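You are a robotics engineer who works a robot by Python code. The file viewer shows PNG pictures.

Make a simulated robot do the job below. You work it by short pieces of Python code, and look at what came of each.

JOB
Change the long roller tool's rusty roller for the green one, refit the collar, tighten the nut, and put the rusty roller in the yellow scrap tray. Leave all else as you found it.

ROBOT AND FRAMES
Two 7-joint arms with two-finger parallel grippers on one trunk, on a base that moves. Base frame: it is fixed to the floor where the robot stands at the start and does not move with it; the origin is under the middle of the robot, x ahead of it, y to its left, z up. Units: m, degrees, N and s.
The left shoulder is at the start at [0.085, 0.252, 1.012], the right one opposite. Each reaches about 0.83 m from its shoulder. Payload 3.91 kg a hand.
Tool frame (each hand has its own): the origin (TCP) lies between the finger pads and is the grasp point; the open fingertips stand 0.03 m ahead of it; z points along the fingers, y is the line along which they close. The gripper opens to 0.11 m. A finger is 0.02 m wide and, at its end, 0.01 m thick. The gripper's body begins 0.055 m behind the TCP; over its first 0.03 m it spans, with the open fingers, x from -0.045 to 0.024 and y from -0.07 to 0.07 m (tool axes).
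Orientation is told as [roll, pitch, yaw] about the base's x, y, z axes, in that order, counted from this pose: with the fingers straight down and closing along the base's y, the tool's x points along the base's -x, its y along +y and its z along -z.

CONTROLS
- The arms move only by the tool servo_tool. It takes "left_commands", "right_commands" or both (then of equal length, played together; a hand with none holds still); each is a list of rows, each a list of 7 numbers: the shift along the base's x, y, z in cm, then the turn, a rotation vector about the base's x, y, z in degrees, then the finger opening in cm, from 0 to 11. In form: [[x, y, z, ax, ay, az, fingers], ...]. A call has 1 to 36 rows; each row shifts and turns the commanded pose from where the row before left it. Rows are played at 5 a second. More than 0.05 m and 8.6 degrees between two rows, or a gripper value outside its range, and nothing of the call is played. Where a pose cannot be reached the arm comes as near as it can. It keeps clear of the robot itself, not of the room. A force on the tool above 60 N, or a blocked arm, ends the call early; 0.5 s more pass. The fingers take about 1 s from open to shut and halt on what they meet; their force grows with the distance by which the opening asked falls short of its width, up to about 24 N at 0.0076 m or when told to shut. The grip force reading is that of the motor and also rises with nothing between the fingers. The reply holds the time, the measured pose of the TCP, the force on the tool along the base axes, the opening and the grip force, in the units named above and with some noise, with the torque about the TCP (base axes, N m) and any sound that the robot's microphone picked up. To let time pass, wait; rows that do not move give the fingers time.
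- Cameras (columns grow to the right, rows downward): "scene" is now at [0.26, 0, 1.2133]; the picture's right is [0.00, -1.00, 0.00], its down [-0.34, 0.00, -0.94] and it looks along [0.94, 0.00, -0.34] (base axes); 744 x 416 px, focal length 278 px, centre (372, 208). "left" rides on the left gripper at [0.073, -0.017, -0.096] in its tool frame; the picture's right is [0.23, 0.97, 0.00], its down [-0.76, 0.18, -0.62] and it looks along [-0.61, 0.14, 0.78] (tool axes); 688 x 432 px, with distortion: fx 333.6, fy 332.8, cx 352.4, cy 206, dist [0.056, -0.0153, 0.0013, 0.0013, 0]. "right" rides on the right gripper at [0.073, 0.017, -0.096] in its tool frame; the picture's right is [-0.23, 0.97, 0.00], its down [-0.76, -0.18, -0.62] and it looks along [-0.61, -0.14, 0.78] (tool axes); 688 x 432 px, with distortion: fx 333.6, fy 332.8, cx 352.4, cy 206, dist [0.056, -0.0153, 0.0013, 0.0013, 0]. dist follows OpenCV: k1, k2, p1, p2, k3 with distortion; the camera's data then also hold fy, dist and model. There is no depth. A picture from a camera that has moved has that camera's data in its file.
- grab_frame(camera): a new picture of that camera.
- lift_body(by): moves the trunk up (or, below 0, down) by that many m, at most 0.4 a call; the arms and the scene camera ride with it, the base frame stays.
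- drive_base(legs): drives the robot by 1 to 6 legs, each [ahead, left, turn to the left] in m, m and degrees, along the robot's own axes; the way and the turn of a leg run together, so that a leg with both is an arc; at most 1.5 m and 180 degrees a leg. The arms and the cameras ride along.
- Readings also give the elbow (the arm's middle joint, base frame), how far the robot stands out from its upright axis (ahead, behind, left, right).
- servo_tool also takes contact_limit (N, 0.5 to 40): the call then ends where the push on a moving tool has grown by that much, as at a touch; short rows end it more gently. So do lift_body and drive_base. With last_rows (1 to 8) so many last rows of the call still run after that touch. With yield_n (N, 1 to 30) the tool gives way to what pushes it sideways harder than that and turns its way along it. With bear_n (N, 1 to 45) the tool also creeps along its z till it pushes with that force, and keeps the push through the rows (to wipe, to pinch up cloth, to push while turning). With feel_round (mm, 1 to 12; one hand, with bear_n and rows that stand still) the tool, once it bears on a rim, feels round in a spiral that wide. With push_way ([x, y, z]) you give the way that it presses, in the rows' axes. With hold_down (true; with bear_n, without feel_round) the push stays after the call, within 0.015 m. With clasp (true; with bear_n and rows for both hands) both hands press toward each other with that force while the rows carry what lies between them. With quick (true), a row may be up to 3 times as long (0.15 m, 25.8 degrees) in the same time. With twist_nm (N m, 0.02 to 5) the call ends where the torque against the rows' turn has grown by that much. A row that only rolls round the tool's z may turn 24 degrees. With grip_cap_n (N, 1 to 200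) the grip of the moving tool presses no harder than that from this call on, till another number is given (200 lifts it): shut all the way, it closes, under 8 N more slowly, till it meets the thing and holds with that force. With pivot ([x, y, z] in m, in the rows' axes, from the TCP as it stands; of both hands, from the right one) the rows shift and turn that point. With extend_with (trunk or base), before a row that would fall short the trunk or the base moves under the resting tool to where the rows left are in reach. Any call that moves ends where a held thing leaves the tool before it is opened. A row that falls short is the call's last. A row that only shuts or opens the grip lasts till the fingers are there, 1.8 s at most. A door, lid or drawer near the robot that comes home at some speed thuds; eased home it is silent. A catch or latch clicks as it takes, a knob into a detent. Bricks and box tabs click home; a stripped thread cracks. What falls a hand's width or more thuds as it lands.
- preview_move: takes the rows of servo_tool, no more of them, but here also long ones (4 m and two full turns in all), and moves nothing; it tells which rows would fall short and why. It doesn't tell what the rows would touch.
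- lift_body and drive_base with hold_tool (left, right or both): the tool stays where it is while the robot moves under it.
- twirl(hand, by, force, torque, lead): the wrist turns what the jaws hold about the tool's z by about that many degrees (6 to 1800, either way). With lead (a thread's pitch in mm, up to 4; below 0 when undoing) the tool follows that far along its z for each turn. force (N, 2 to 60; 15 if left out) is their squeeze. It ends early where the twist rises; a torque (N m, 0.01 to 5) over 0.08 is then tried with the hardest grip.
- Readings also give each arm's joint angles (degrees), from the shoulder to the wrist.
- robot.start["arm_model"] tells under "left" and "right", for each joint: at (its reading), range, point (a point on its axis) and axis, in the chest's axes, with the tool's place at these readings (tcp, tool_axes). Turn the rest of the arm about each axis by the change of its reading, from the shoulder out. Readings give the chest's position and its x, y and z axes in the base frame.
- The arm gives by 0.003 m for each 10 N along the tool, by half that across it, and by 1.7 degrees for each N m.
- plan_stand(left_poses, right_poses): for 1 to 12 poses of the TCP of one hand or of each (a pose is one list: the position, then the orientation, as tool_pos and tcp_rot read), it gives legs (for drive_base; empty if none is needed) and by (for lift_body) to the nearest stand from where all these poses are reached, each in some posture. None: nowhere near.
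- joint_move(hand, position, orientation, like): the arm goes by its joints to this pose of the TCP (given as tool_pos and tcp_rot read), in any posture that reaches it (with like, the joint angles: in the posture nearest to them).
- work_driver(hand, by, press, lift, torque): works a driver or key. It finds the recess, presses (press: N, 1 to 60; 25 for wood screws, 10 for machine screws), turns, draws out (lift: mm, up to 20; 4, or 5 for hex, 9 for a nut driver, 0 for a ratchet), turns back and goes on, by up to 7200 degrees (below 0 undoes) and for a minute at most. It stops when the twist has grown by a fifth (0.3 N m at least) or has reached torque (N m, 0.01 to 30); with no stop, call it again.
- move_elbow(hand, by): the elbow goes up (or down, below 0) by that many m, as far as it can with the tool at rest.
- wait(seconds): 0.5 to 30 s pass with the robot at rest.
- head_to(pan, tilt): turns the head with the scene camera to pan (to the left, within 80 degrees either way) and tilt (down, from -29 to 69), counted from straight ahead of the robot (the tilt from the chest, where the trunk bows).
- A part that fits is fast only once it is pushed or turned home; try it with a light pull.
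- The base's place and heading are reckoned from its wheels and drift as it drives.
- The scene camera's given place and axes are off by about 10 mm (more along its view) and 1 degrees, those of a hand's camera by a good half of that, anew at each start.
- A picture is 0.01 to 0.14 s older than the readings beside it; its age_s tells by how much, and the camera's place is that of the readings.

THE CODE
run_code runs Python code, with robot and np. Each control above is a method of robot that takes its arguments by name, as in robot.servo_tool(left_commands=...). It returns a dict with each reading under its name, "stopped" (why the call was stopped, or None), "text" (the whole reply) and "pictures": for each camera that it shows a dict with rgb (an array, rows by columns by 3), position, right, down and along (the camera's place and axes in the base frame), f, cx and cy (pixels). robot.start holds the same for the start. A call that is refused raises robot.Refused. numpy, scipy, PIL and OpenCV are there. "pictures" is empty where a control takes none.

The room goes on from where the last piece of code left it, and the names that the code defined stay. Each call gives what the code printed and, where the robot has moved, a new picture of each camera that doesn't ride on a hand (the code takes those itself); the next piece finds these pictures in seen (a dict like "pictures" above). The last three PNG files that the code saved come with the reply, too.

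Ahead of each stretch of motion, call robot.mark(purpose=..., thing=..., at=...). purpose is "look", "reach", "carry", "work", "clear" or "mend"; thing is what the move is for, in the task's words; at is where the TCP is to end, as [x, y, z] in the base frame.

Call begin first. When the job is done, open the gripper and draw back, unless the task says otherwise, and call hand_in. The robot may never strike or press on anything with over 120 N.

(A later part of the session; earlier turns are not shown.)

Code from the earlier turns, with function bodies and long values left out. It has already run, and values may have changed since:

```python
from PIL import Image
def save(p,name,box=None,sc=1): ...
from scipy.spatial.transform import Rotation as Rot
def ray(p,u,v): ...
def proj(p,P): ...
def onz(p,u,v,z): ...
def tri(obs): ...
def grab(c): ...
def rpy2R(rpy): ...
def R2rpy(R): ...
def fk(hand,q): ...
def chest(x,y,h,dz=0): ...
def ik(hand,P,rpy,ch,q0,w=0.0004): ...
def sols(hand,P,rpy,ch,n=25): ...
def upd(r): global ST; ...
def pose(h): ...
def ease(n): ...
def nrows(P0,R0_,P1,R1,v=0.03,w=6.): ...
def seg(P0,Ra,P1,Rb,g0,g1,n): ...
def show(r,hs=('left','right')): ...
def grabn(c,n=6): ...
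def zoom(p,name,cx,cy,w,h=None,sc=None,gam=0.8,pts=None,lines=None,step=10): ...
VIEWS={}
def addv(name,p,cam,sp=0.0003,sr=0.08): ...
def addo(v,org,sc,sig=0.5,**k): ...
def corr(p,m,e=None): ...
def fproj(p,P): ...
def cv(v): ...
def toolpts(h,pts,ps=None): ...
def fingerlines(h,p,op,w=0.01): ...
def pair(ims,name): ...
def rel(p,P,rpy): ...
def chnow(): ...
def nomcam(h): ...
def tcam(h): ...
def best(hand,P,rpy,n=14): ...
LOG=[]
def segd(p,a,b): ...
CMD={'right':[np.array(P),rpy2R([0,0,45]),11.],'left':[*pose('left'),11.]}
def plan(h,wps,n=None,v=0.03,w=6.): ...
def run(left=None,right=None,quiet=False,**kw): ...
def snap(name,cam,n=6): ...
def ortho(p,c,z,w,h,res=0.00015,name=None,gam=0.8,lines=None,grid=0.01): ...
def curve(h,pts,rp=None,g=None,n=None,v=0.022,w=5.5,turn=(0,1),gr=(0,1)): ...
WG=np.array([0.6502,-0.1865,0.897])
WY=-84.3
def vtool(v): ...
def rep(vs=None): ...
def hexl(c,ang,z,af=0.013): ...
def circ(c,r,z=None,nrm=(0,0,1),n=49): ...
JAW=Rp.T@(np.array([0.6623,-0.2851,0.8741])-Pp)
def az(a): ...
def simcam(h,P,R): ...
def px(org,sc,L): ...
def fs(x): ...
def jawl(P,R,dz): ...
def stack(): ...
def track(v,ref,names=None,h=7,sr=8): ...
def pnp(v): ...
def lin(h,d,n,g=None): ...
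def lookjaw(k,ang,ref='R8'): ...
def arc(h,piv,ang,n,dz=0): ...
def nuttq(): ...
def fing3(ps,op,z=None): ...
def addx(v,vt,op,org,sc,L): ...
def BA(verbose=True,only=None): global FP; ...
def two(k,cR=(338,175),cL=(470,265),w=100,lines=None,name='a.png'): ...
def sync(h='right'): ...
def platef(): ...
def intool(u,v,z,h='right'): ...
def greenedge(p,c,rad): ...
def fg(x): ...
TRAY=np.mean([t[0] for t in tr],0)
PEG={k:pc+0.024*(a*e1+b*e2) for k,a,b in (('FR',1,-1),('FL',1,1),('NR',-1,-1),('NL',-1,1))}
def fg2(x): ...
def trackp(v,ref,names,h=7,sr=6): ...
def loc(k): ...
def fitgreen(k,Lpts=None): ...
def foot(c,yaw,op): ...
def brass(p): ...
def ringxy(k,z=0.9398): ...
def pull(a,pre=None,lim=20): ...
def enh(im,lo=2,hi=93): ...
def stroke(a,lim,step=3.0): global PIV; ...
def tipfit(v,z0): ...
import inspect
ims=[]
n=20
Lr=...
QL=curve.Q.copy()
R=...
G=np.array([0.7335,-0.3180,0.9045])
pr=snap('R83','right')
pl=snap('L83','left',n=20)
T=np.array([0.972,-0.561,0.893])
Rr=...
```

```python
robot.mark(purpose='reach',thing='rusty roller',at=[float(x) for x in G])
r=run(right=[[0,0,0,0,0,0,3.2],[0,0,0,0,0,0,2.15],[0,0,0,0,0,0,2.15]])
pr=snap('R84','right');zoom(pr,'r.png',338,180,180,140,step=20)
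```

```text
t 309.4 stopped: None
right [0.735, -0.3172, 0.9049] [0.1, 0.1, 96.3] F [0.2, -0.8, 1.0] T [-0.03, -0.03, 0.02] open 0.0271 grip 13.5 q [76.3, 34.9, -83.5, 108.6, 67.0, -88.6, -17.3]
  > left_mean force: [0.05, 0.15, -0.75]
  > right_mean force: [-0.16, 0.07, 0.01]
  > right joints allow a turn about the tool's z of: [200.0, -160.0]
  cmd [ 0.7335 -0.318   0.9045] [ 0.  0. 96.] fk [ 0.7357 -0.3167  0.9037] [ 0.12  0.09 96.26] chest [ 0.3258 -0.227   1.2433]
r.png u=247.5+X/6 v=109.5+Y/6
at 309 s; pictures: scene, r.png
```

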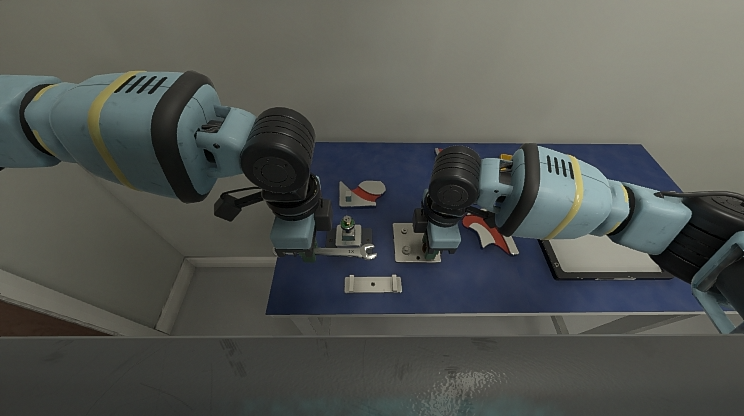

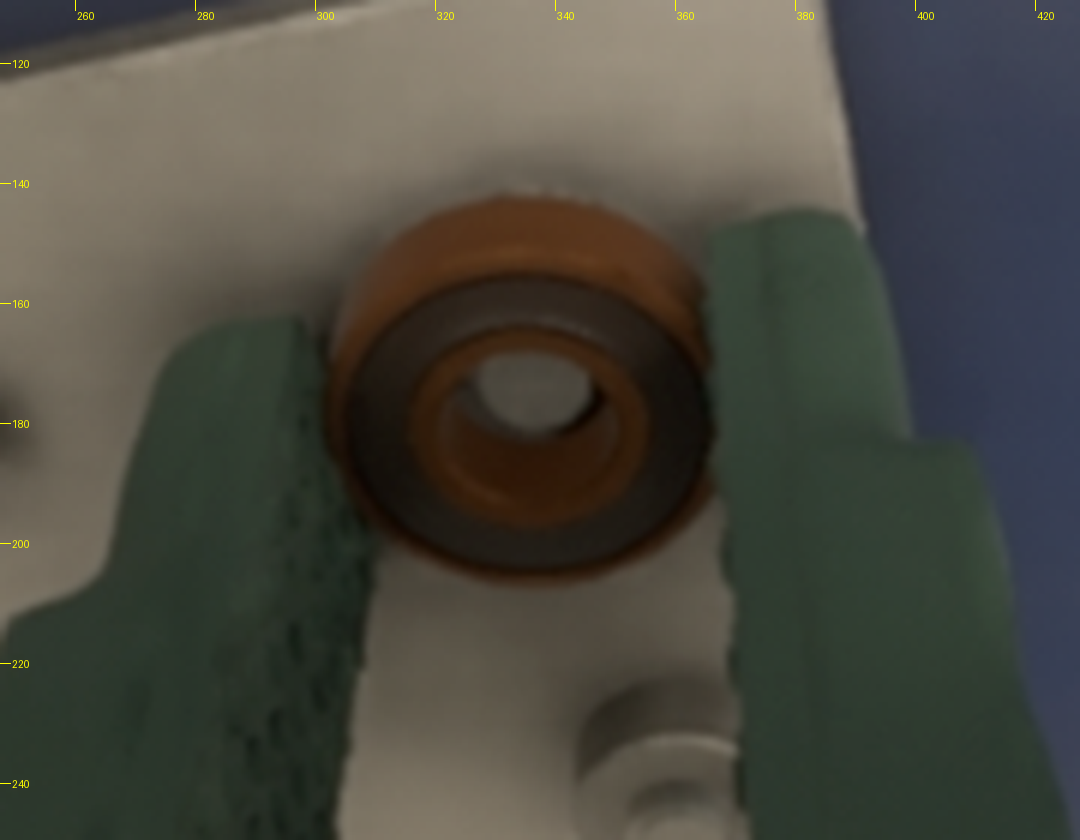

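```python
T=np.array([0.976,-0.563,0.893]);n=21
Rr=curve('right',[G+[0,0,0.06],G+[0.0,0,0.10],[0.85,-0.44,0.985],T+[0,0,0.09],T+[0,0,0.03]],[0,0,35],2.15,n=n,turn=(0.1,0.9))
W0=np.array([0.6500,-0.1860,0.8955])
Lr=curve('left',[[0.650,-0.15,0.992],[W0[0],W0[1],0.985],W0+[0,0,0.06],W0+[0,0,0.014]],[0,0,WY],0.0,n=n,turn=(0,0.6))
print(robot.preview_move(left_commands=Lr,right_commands=Rr)['text'])
robot.mark(purpose='carry',thing='rusty roller to the yellow scrap tray',at=[float(x) for x in T])
r=run(left=Lr,right=Rr)
pr=snap('R85','right');pl=snap('L85','left')
save(pr,'r.png',sc=2);save(pl,'l.png',sc=2)
```

```text
every row is in reach
t 314.2 stopped: None
left [0.6481, -0.1861, 0.9089] [-0.1, -0.2, -84.6] F [1.0, -0.2, -0.7] T [0.0, -0.02, -0.01] open 0.0122 grip 23.7 q [94.8, 13.8, -106.9, 109.9, 76.1, -75.1, 8.4]
right [0.9766, -0.5614, 0.9232] [0.0, -0.1, 35.4] F [-1.0, -0.6, -0.7] T [0.0, 0.04, 0.02] open 0.0271 grip 14.2 q [85.2, 31.8, -72.6, 38.6, 74.5, -83.3, -23.7]
  > left joints allow a turn about the tool's z of: [180.0, -180.0]
  > right joints allow a turn about the tool's z of: [200.0, -150.0]
  cmd [ 0.65   -0.186   0.9095] [  0.    0.  -84.3] fk [ 0.6495 -0.185   0.9089] [ -0.18  -0.12 -84.45] chest [ 0.3254 -0.2271  1.2429]
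  cmd [ 0.976 -0.563  0.923] [ 0.  0. 35.] fk [ 0.9771 -0.562   0.9234] [-0.06  0.05 35.34] chest [ 0.3254 -0.2271  1.2429]
at 314 s; pictures: scene, r.png, l.png
```

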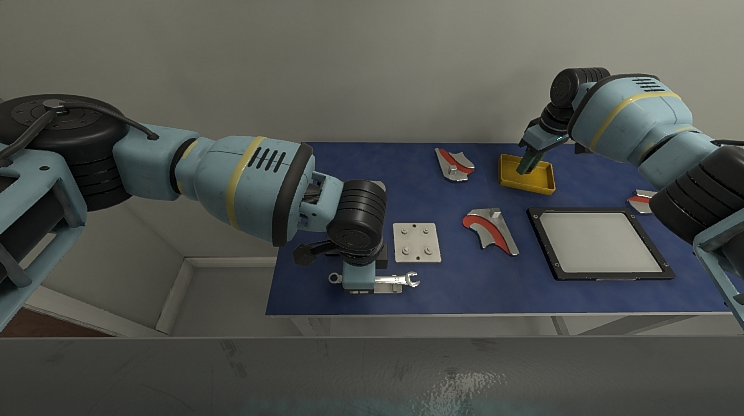

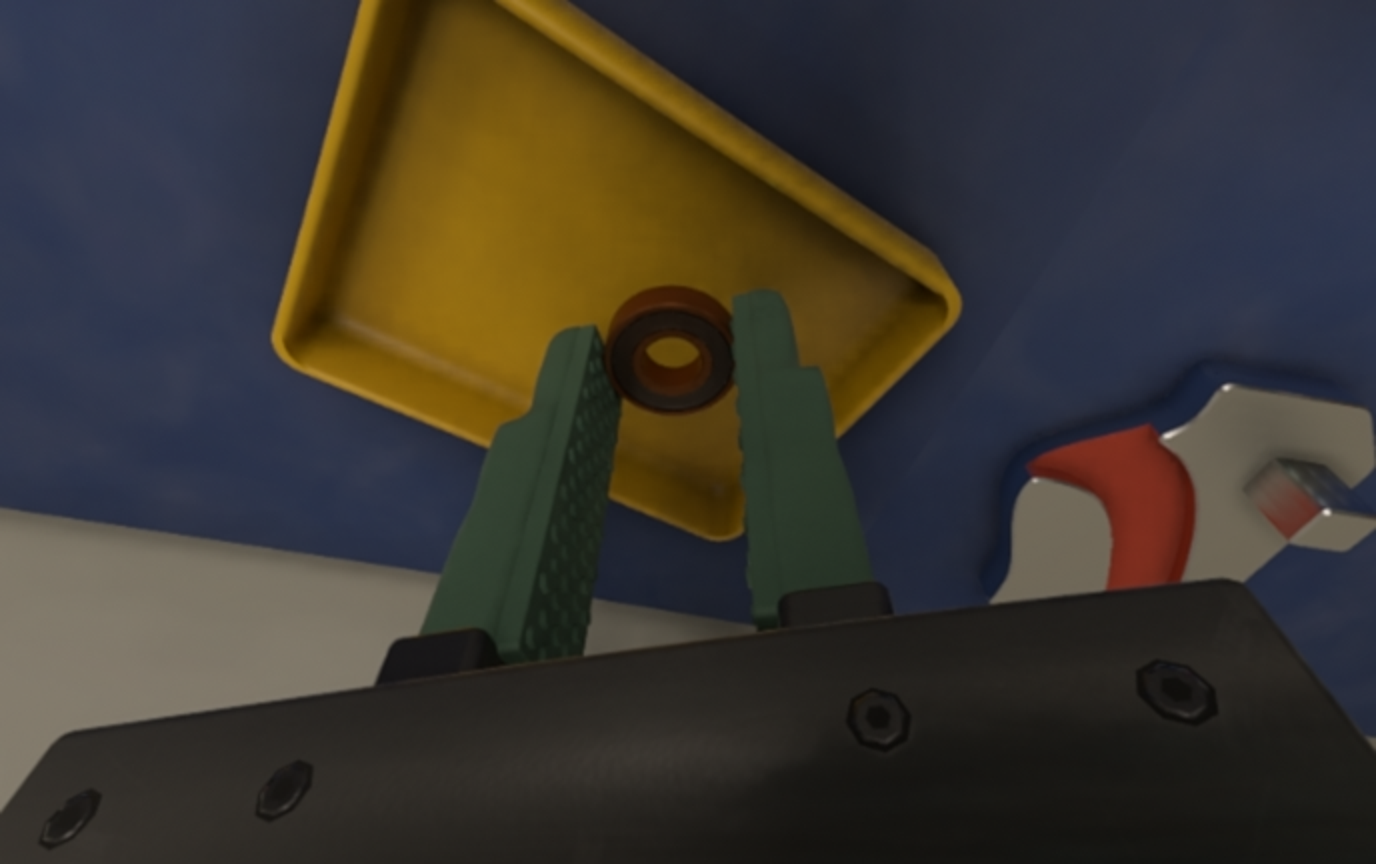

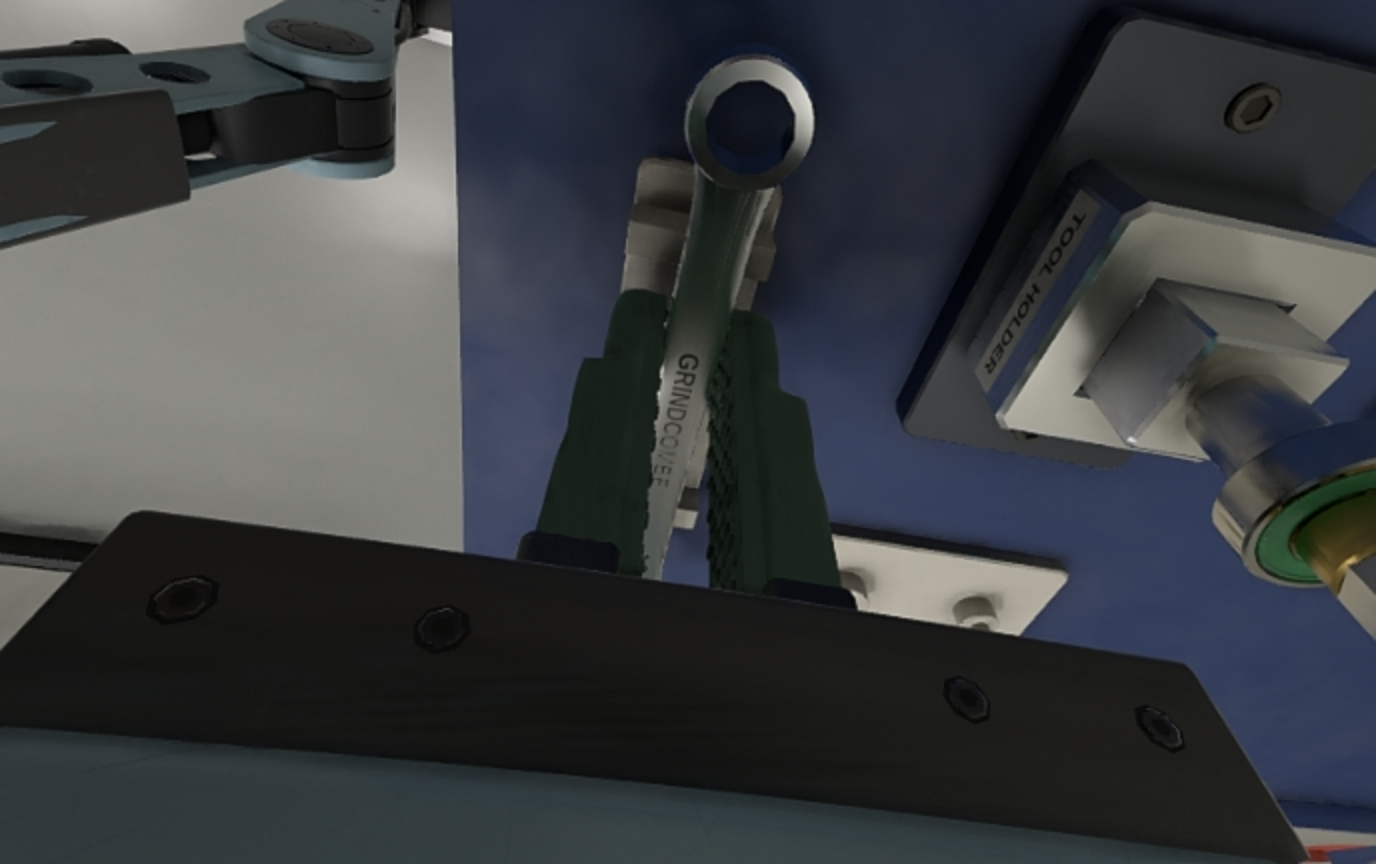

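```python
V=cv('R85');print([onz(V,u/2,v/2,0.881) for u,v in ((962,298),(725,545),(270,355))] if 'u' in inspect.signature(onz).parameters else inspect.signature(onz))
robot.mark(purpose='carry',thing='rusty roller to the yellow scrap tray',at=[0.976,-0.563,0.893])
rows=[[0,0,d,0,0,0,2.15] for d in (-0.5,-0.5,-0.5,-0.5,-0.4,-0.25,-0.2,-0.15,-0.1,-0.1)]
r=run(right=rows,contact_limit=3)
pr=snap('R86','right');save(pr,'r.png',sc=2)
```

```text
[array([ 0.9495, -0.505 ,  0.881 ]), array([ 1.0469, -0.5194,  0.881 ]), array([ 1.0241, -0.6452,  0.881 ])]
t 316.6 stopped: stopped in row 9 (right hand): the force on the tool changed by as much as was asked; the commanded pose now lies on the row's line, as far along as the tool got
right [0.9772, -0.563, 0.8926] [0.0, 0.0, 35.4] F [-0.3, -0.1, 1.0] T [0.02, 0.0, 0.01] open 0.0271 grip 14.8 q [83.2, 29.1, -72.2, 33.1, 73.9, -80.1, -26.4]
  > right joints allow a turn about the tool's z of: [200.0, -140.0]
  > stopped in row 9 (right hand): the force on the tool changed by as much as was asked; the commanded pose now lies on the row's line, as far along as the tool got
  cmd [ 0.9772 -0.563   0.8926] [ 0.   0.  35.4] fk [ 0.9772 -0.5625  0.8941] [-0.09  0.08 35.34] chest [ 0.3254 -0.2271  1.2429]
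at 317 s; pictures: scene, r.png
```

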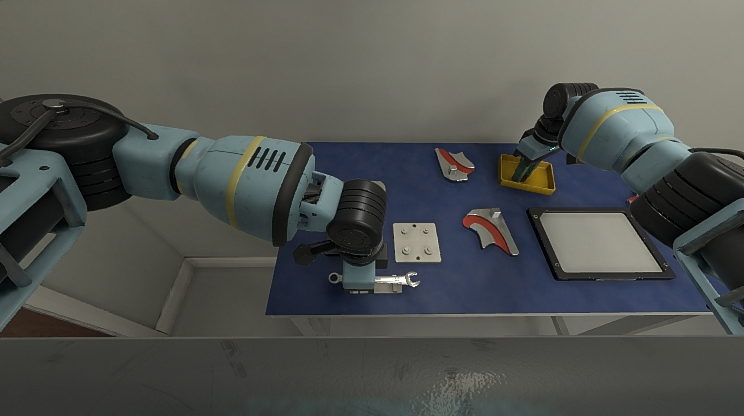

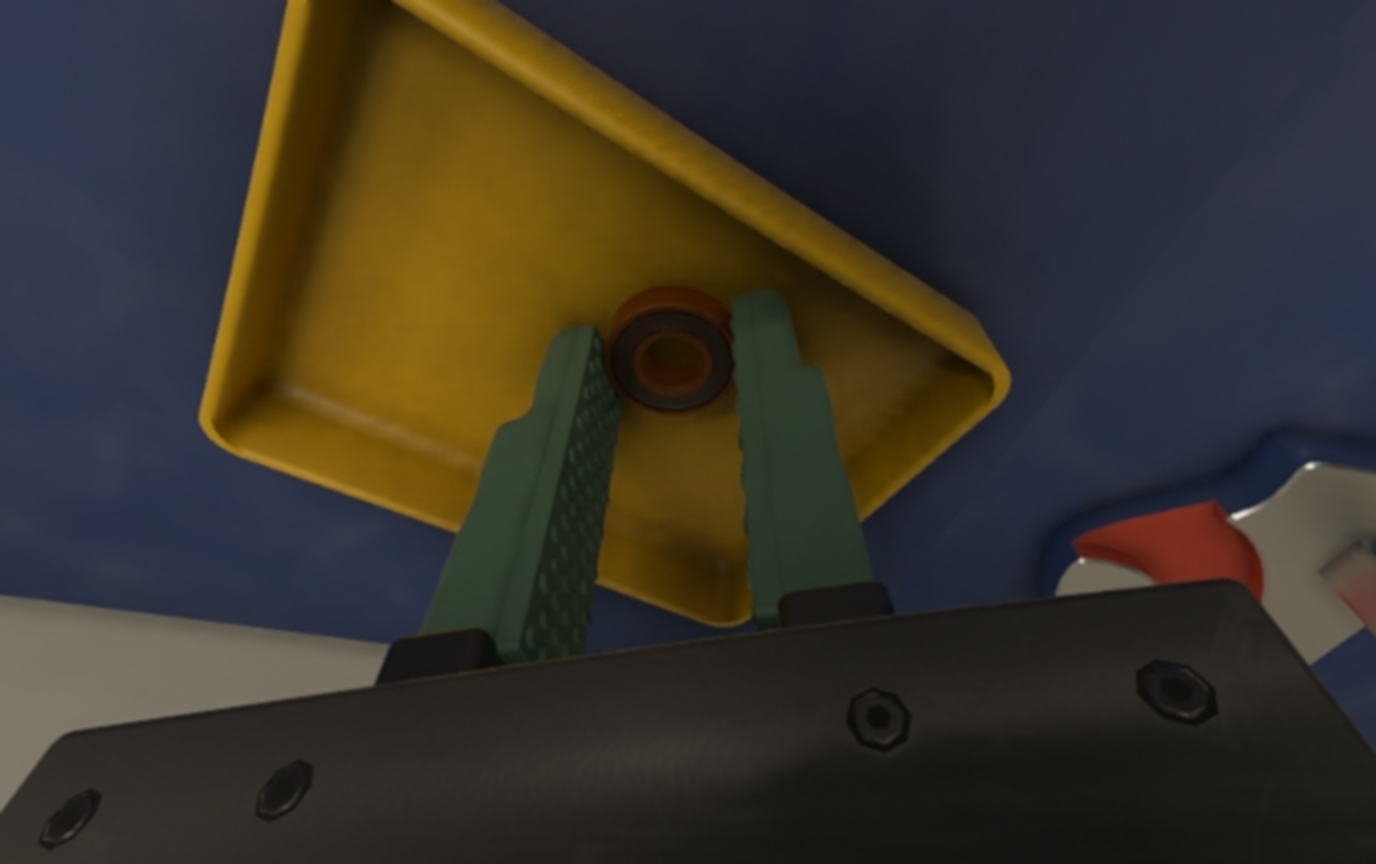

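```python
P=CMD['right'][0].copy();E=np.array([0.88,-0.575,1.04])
robot.mark(purpose='clear',thing='rusty roller in the yellow scrap tray',at=[float(x) for x in E])
op=[[0,0,0.03,0,0,0,3.0],[0,0,0.03,0,0,0,3.7],[0,0,0,0,0,0,3.7],[0,0,0,0,0,0,3.7]]
r=run(right=op)
assert r['right_opening']>0.033
P=CMD['right'][0].copy()
r=run(right=curve('right',[P+[0,0,0.06],P+[0,0,0.12],E],[0,0,35],3.7,n=10))
robot.mark(purpose='carry',thing='wrench back on its rest',at=[float(x) for x in W0])
rows=[[0.03,0,d,0,0,0,0.0] for d in (-0.4,-0.4,-0.3)]+[[0,0,d,0,0,0,0.0] for d in (-0.15,-0.1,-0.1,-0.07)]
r=run(left=rows,contact_limit=4)
pr=snap('R87','right');pl=snap('L87','left')
save(pr,'r.png',sc=2);save(pl,'l.png',sc=2)
```

```text
t 317.7 stopped: None
right [0.9766, -0.5622, 0.8953] [0.0, 0.0, 35.4] F [-1.1, -0.2, -0.6] T [-0.01, 0.0, 0.0] open 0.0365 grip 0.1 q [83.3, 29.2, -72.1, 33.3, 73.9, -80.3, -26.3]
  > left_mean force: [-0.42, 0.76, -0.88]
  > right_mean force: [-0.21, -0.04, -0.4]
  > right joints allow a turn about the tool's z of: [200.0, -140.0]
  cmd [ 0.9772 -0.563   0.8932] [ 0.   0.  35.4] fk [ 0.9774 -0.5623  0.8958] [-0.03  0.04 35.3 ] chest [ 0.3254 -0.2271  1.2429]
t 320.1 stopped: None
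right [0.8793, -0.5736, 1.0418] [0.2, -0.1, 34.7] F [0.4, -0.1, -0.2] T [0.02, -0.01, 0.02] open 0.0365 grip 0.0 q [86.7, 55.3, -67.4, 83.5, 80.0, -98.2, -2.9]
  > right joints allow a turn about the tool's z of: [170.0, -170.0]
  cmd [ 0.88  -0.575  1.04 ] [ 0.  0. 35.] fk [ 0.8804 -0.5739  1.0399] [ 0.08 -0.02 34.8 ] chest [ 0.3256 -0.2277  1.2425]
t 322.1 stopped: stopped in row 7 (left hand): the force on the tool changed by as much as was asked; the commanded pose now lies on the row's line, as far along as the tool got
left [0.6504, -0.185, 0.8958] [-0.3, -0.5, -84.3] F [0.3, 0.3, 0.3] T [-0.04, 0.0, -0.03] open 0.0122 grip 24.2 q [93.3, 13.6, -107.8, 108.7, 74.7, -74.0, 8.0]
  > left joints allow a turn about the tool's z of: [180.0, -190.0]
  > stopped in row 7 (left hand): the force on the tool changed by as much as was asked; the commanded pose now lies on the row's line, as far along as the tool got
  cmd [ 0.6504 -0.185   0.8958] [ -0.3  -0.5 -84.3] fk [ 0.6505 -0.1858  0.8951] [ -0.23  -0.33 -84.42] chest [ 0.3257 -0.2277  1.2425]
at 322 s; pictures: scene, r.png, l.png
```

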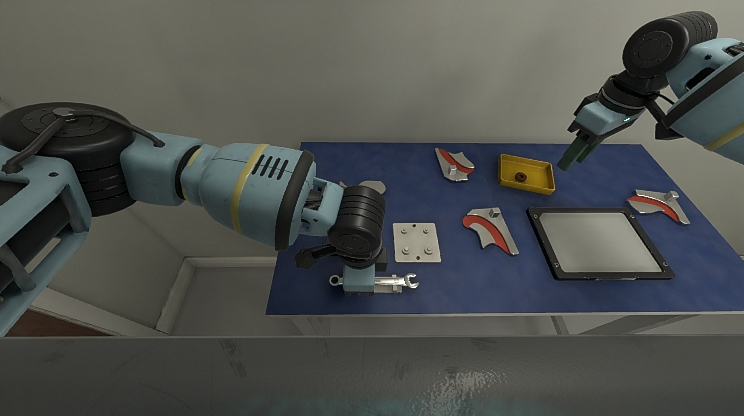

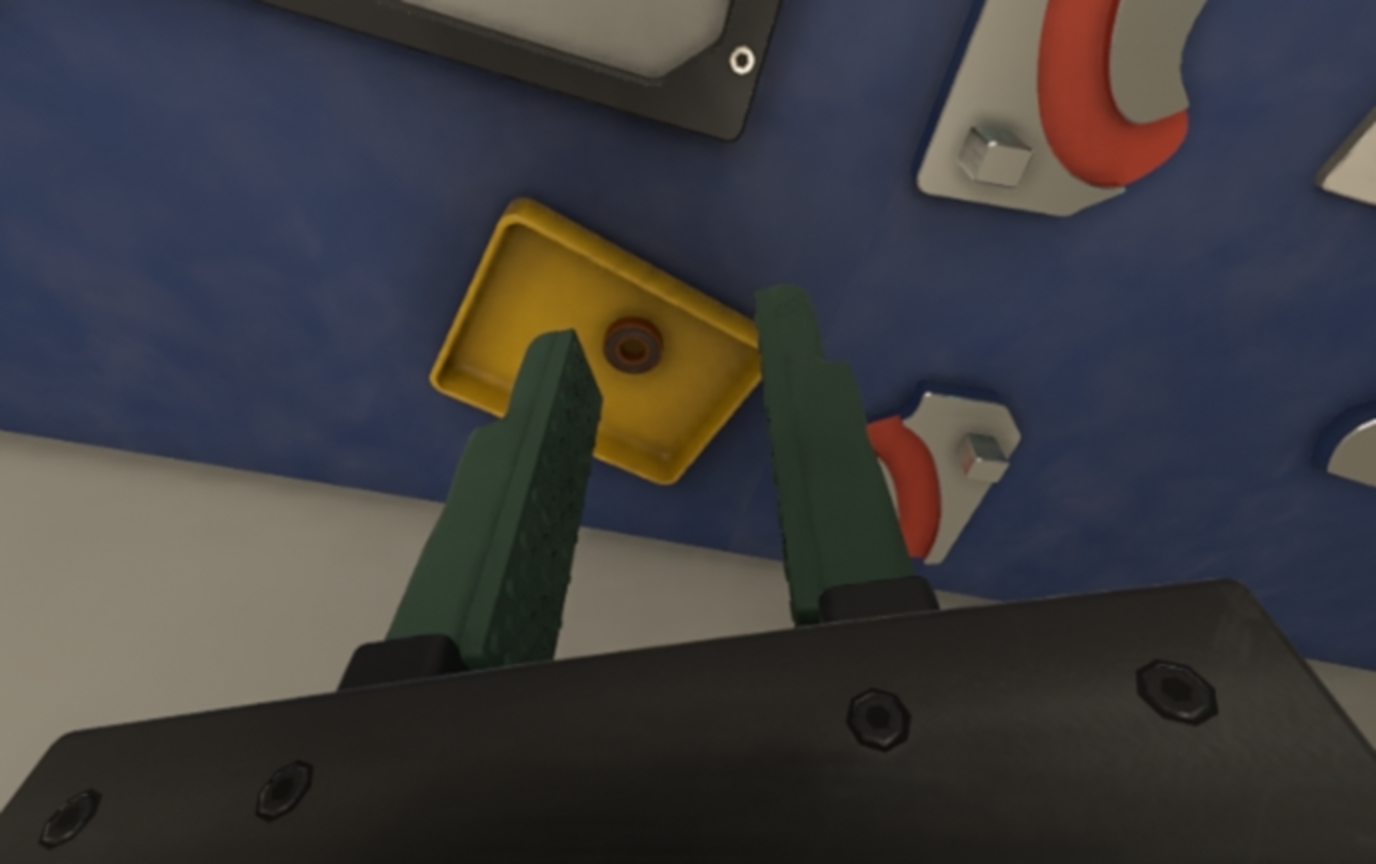

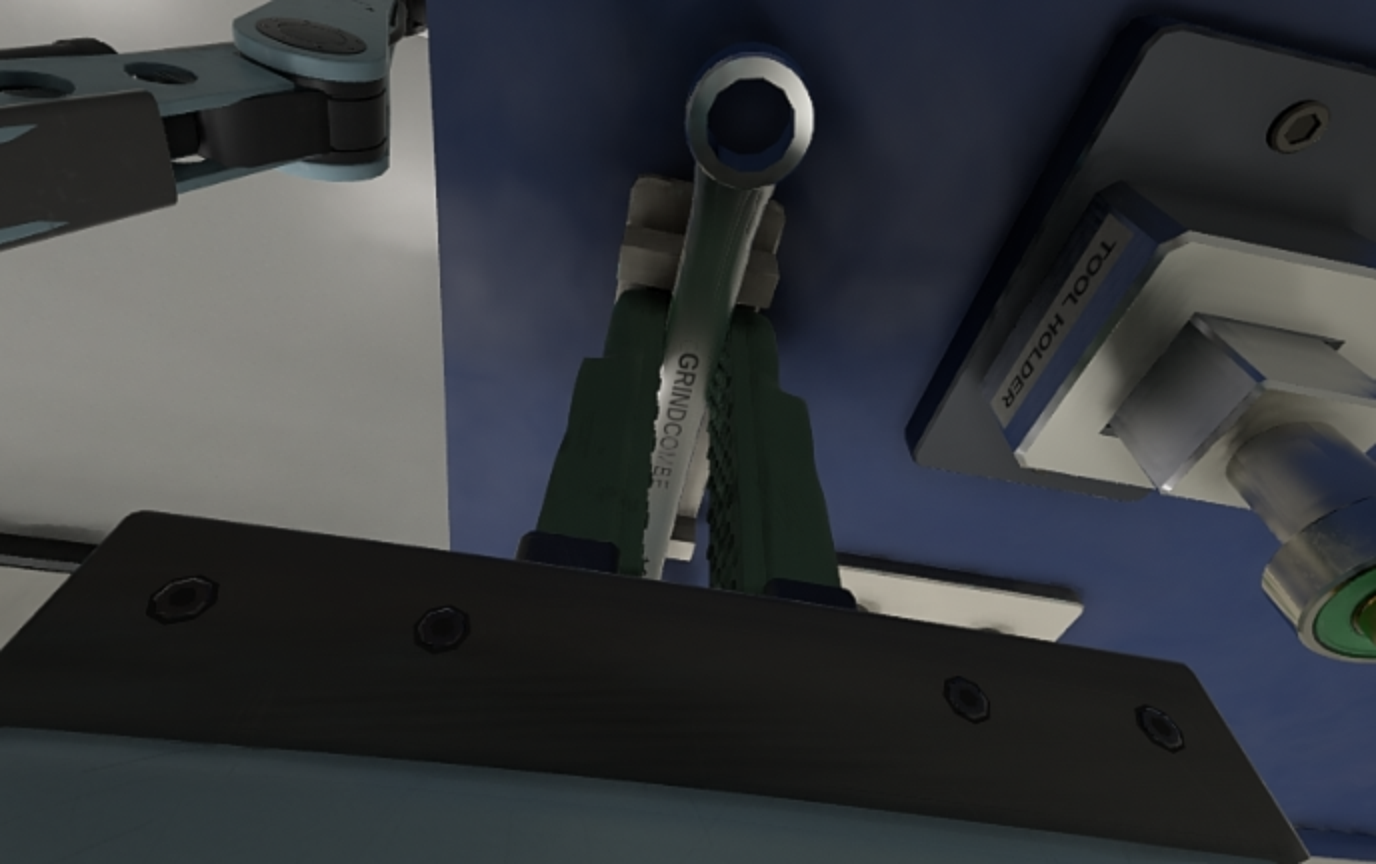

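```python
E=np.array([0.635,-0.06,1.04])
robot.mark(purpose='clear',thing='wrench on its rest',at=[float(x) for x in E])
r=run(left=[[0,0,0,0,0,0,1.2],[0,0,0,0,0,0,2.2],[0,0,0,0,0,0,3.2],[0,0,0,0,0,0,3.2]])
assert r['left_opening']>0.028
P=CMD['left'][0].copy()
r=run(left=curve('left',[P+[0,0,0.06],P+[-0.003,0,0.13],E],[0,0,WY],3.2,n=11))
pl=snap('L88','left',n=16);save(pl,'l.png',sc=2)
ps=grabn('scene',8);save(ps,'s.png',box=(250,120,744,330),sc=3)
print([k for k in VIEWS if not k.startswith(('L','R'))])
```

```text
t 323.5 stopped: None
left [0.6501, -0.1852, 0.8959] [-0.3, -0.2, -84.5] F [-0.6, 0.6, -0.2] T [0.01, -0.01, -0.01] open 0.0325 grip 0.1 q [93.2, 13.4, -107.7, 108.6, 74.7, -74.2, 8.0]
  > left_mean force: [-0.21, -0.07, 0.22]
  > right_mean force: [0.05, 0.1, 0.16]
  > left joints allow a turn about the tool's z of: [180.0, -190.0]
  cmd [ 0.6504 -0.185   0.8958] [ -0.3  -0.5 -84.3] fk [ 0.6502 -0.1868  0.8952] [ -0.25  -0.24 -84.51] chest [ 0.3258 -0.2277  1.2425]
t 326.2 stopped: None
left [0.6338, -0.0603, 1.0394] [-0.3, 0.1, -84.4] F [-0.2, 0.4, 0.6] T [0.03, -0.02, -0.02] open 0.0325 grip 0.0 q [108.5, 38.8, -98.1, 129.5, 90.8, -83.8, -0.4]
  > left joints allow a turn about the tool's z of: [170.0, -170.0]
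  cmd [ 0.635 -0.06   1.04 ] [  0.    0.  -84.3] fk [ 0.6342 -0.0613  1.0384] [ -0.11   0.1  -84.54] chest [ 0.326  -0.2276  1.2422]
['S2', 'S3', 'S8', 'S9', 'S10', 'S11', 'S12', 'S39', 'S45', 'S52', 'S53', 'S54', 'S55', 'S56', 'S57', 'S58', 'S59', 'S60', 'S61', 'S63']
at 326 s; pictures: scene, l.png, s.png
```

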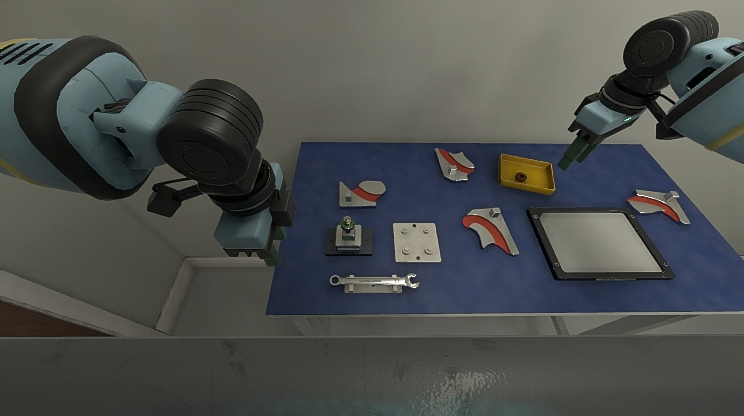

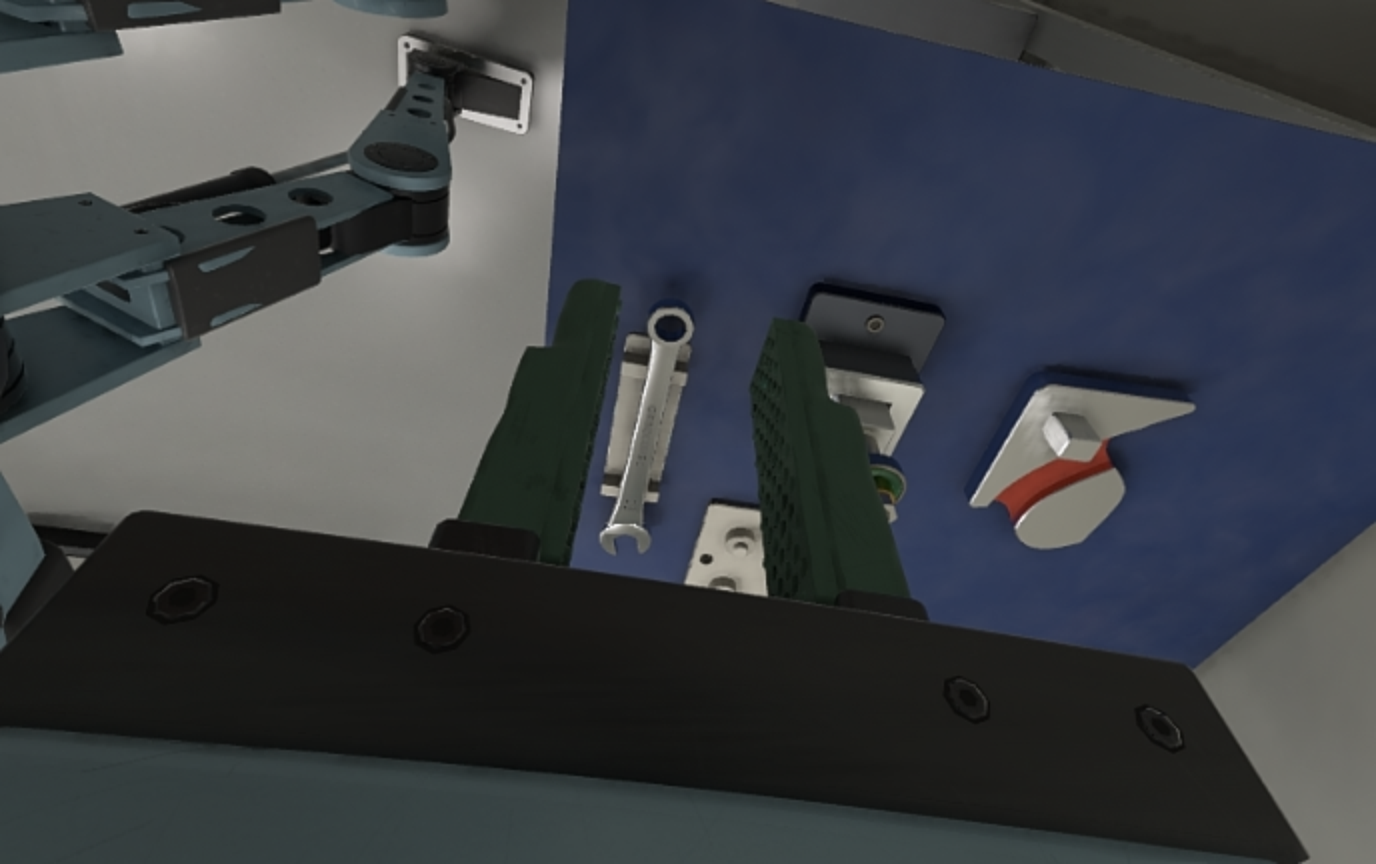

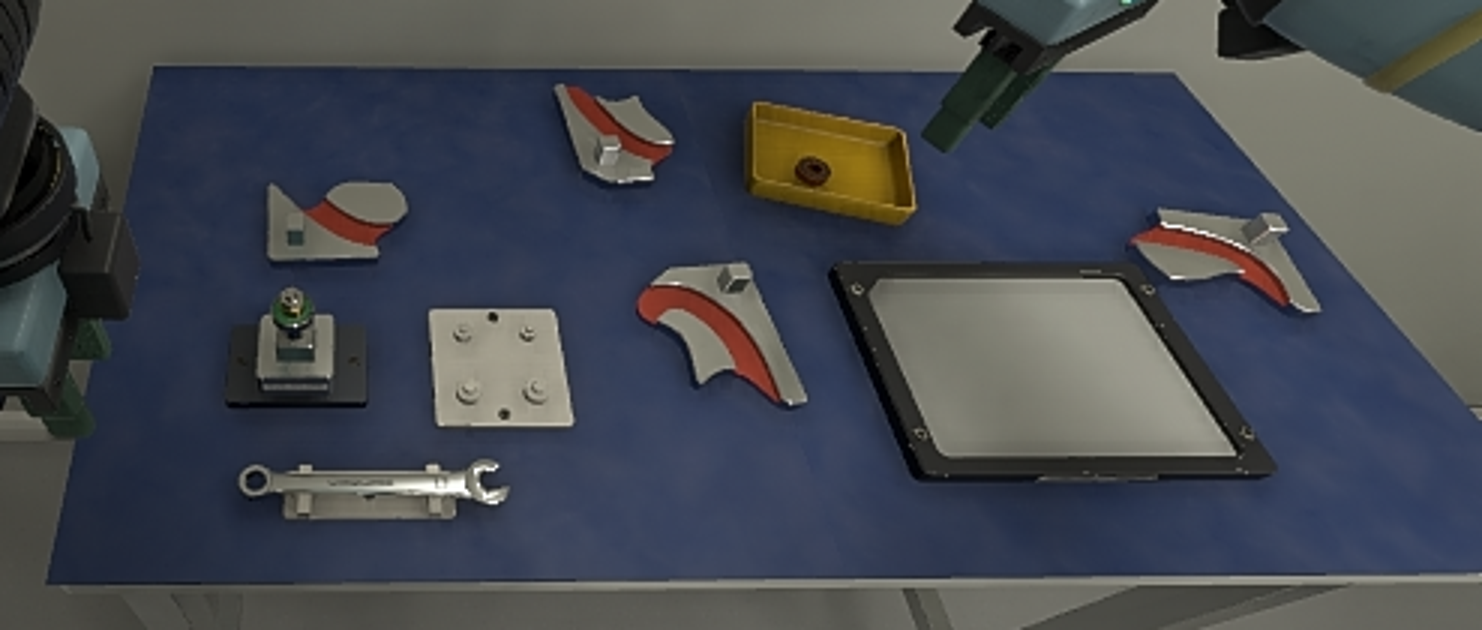

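```python
ps=snap('S90','scene',n=8)
ims=[ortho(cv(nm),(0.86,-0.48),0.866,0.9,0.55,0.0008,None,0.8,grid=0.1) for nm in ('S2','S90')]
o=Image.new('RGB',(ims[0].width,ims[0].height*2));o.paste(ims[0],(0,0));o.paste(ims[1],(0,ims[0].height));o.save('cmp.png')
print([ (L['clock'],k,v) for L in LOG for k,v in L.items() if 'sound' in k or 'heard' in k])
```

```text
[]
at 326 s; pictures: cmp.png
```

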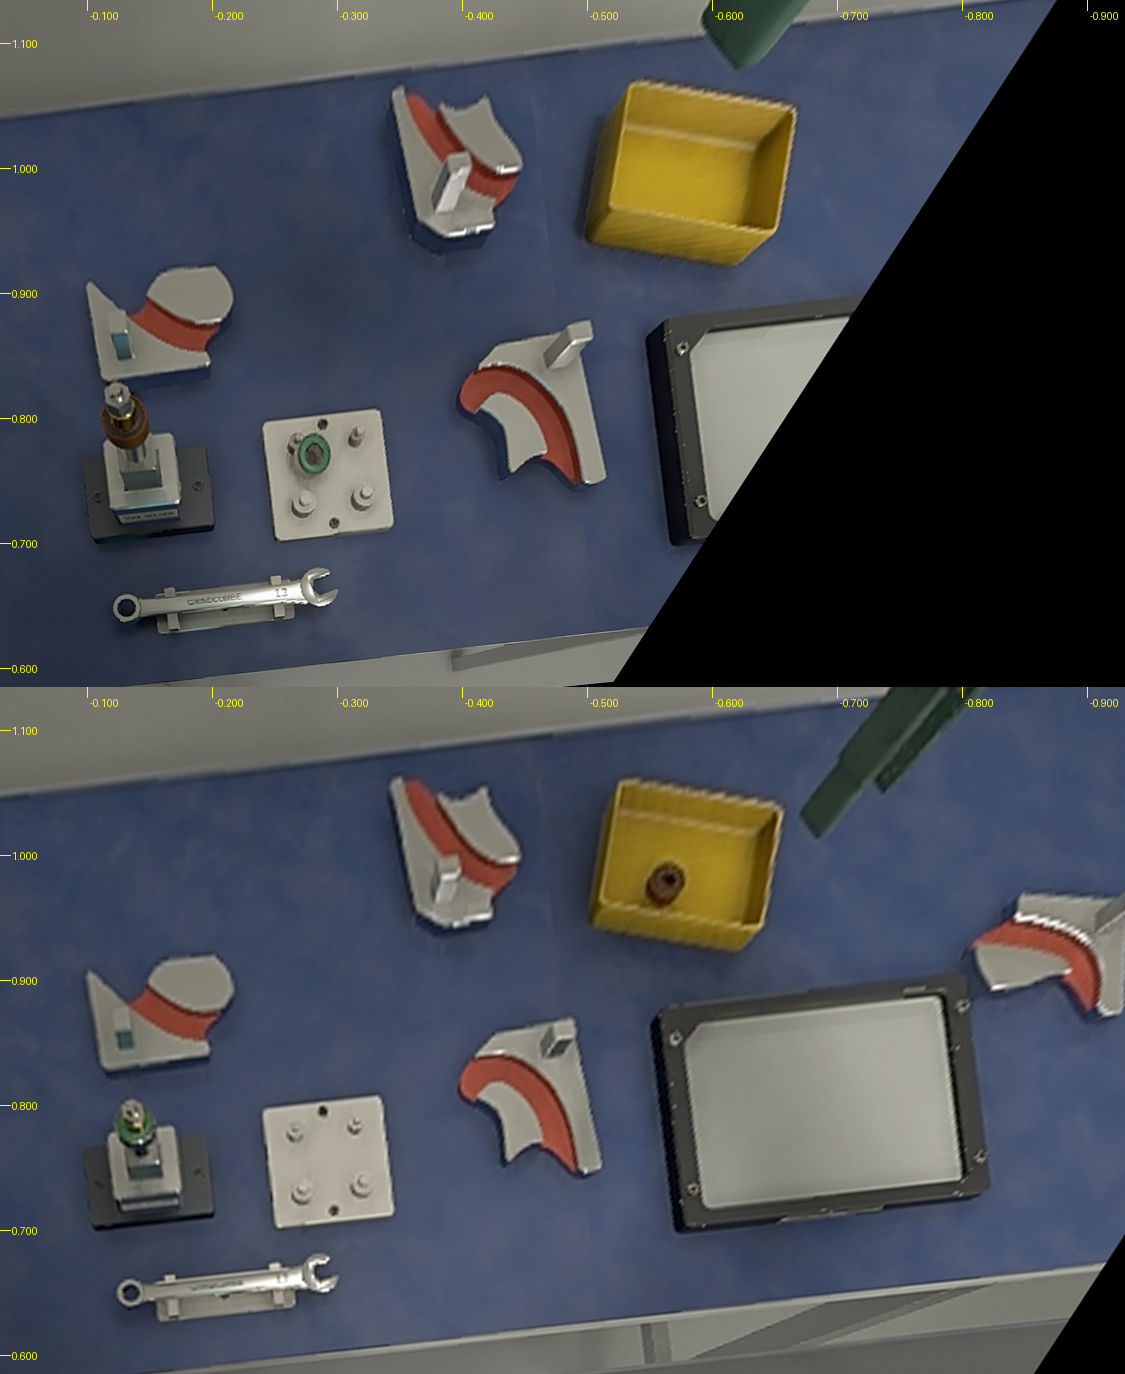

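Request:
hand_in()

```text
Handed in.
```

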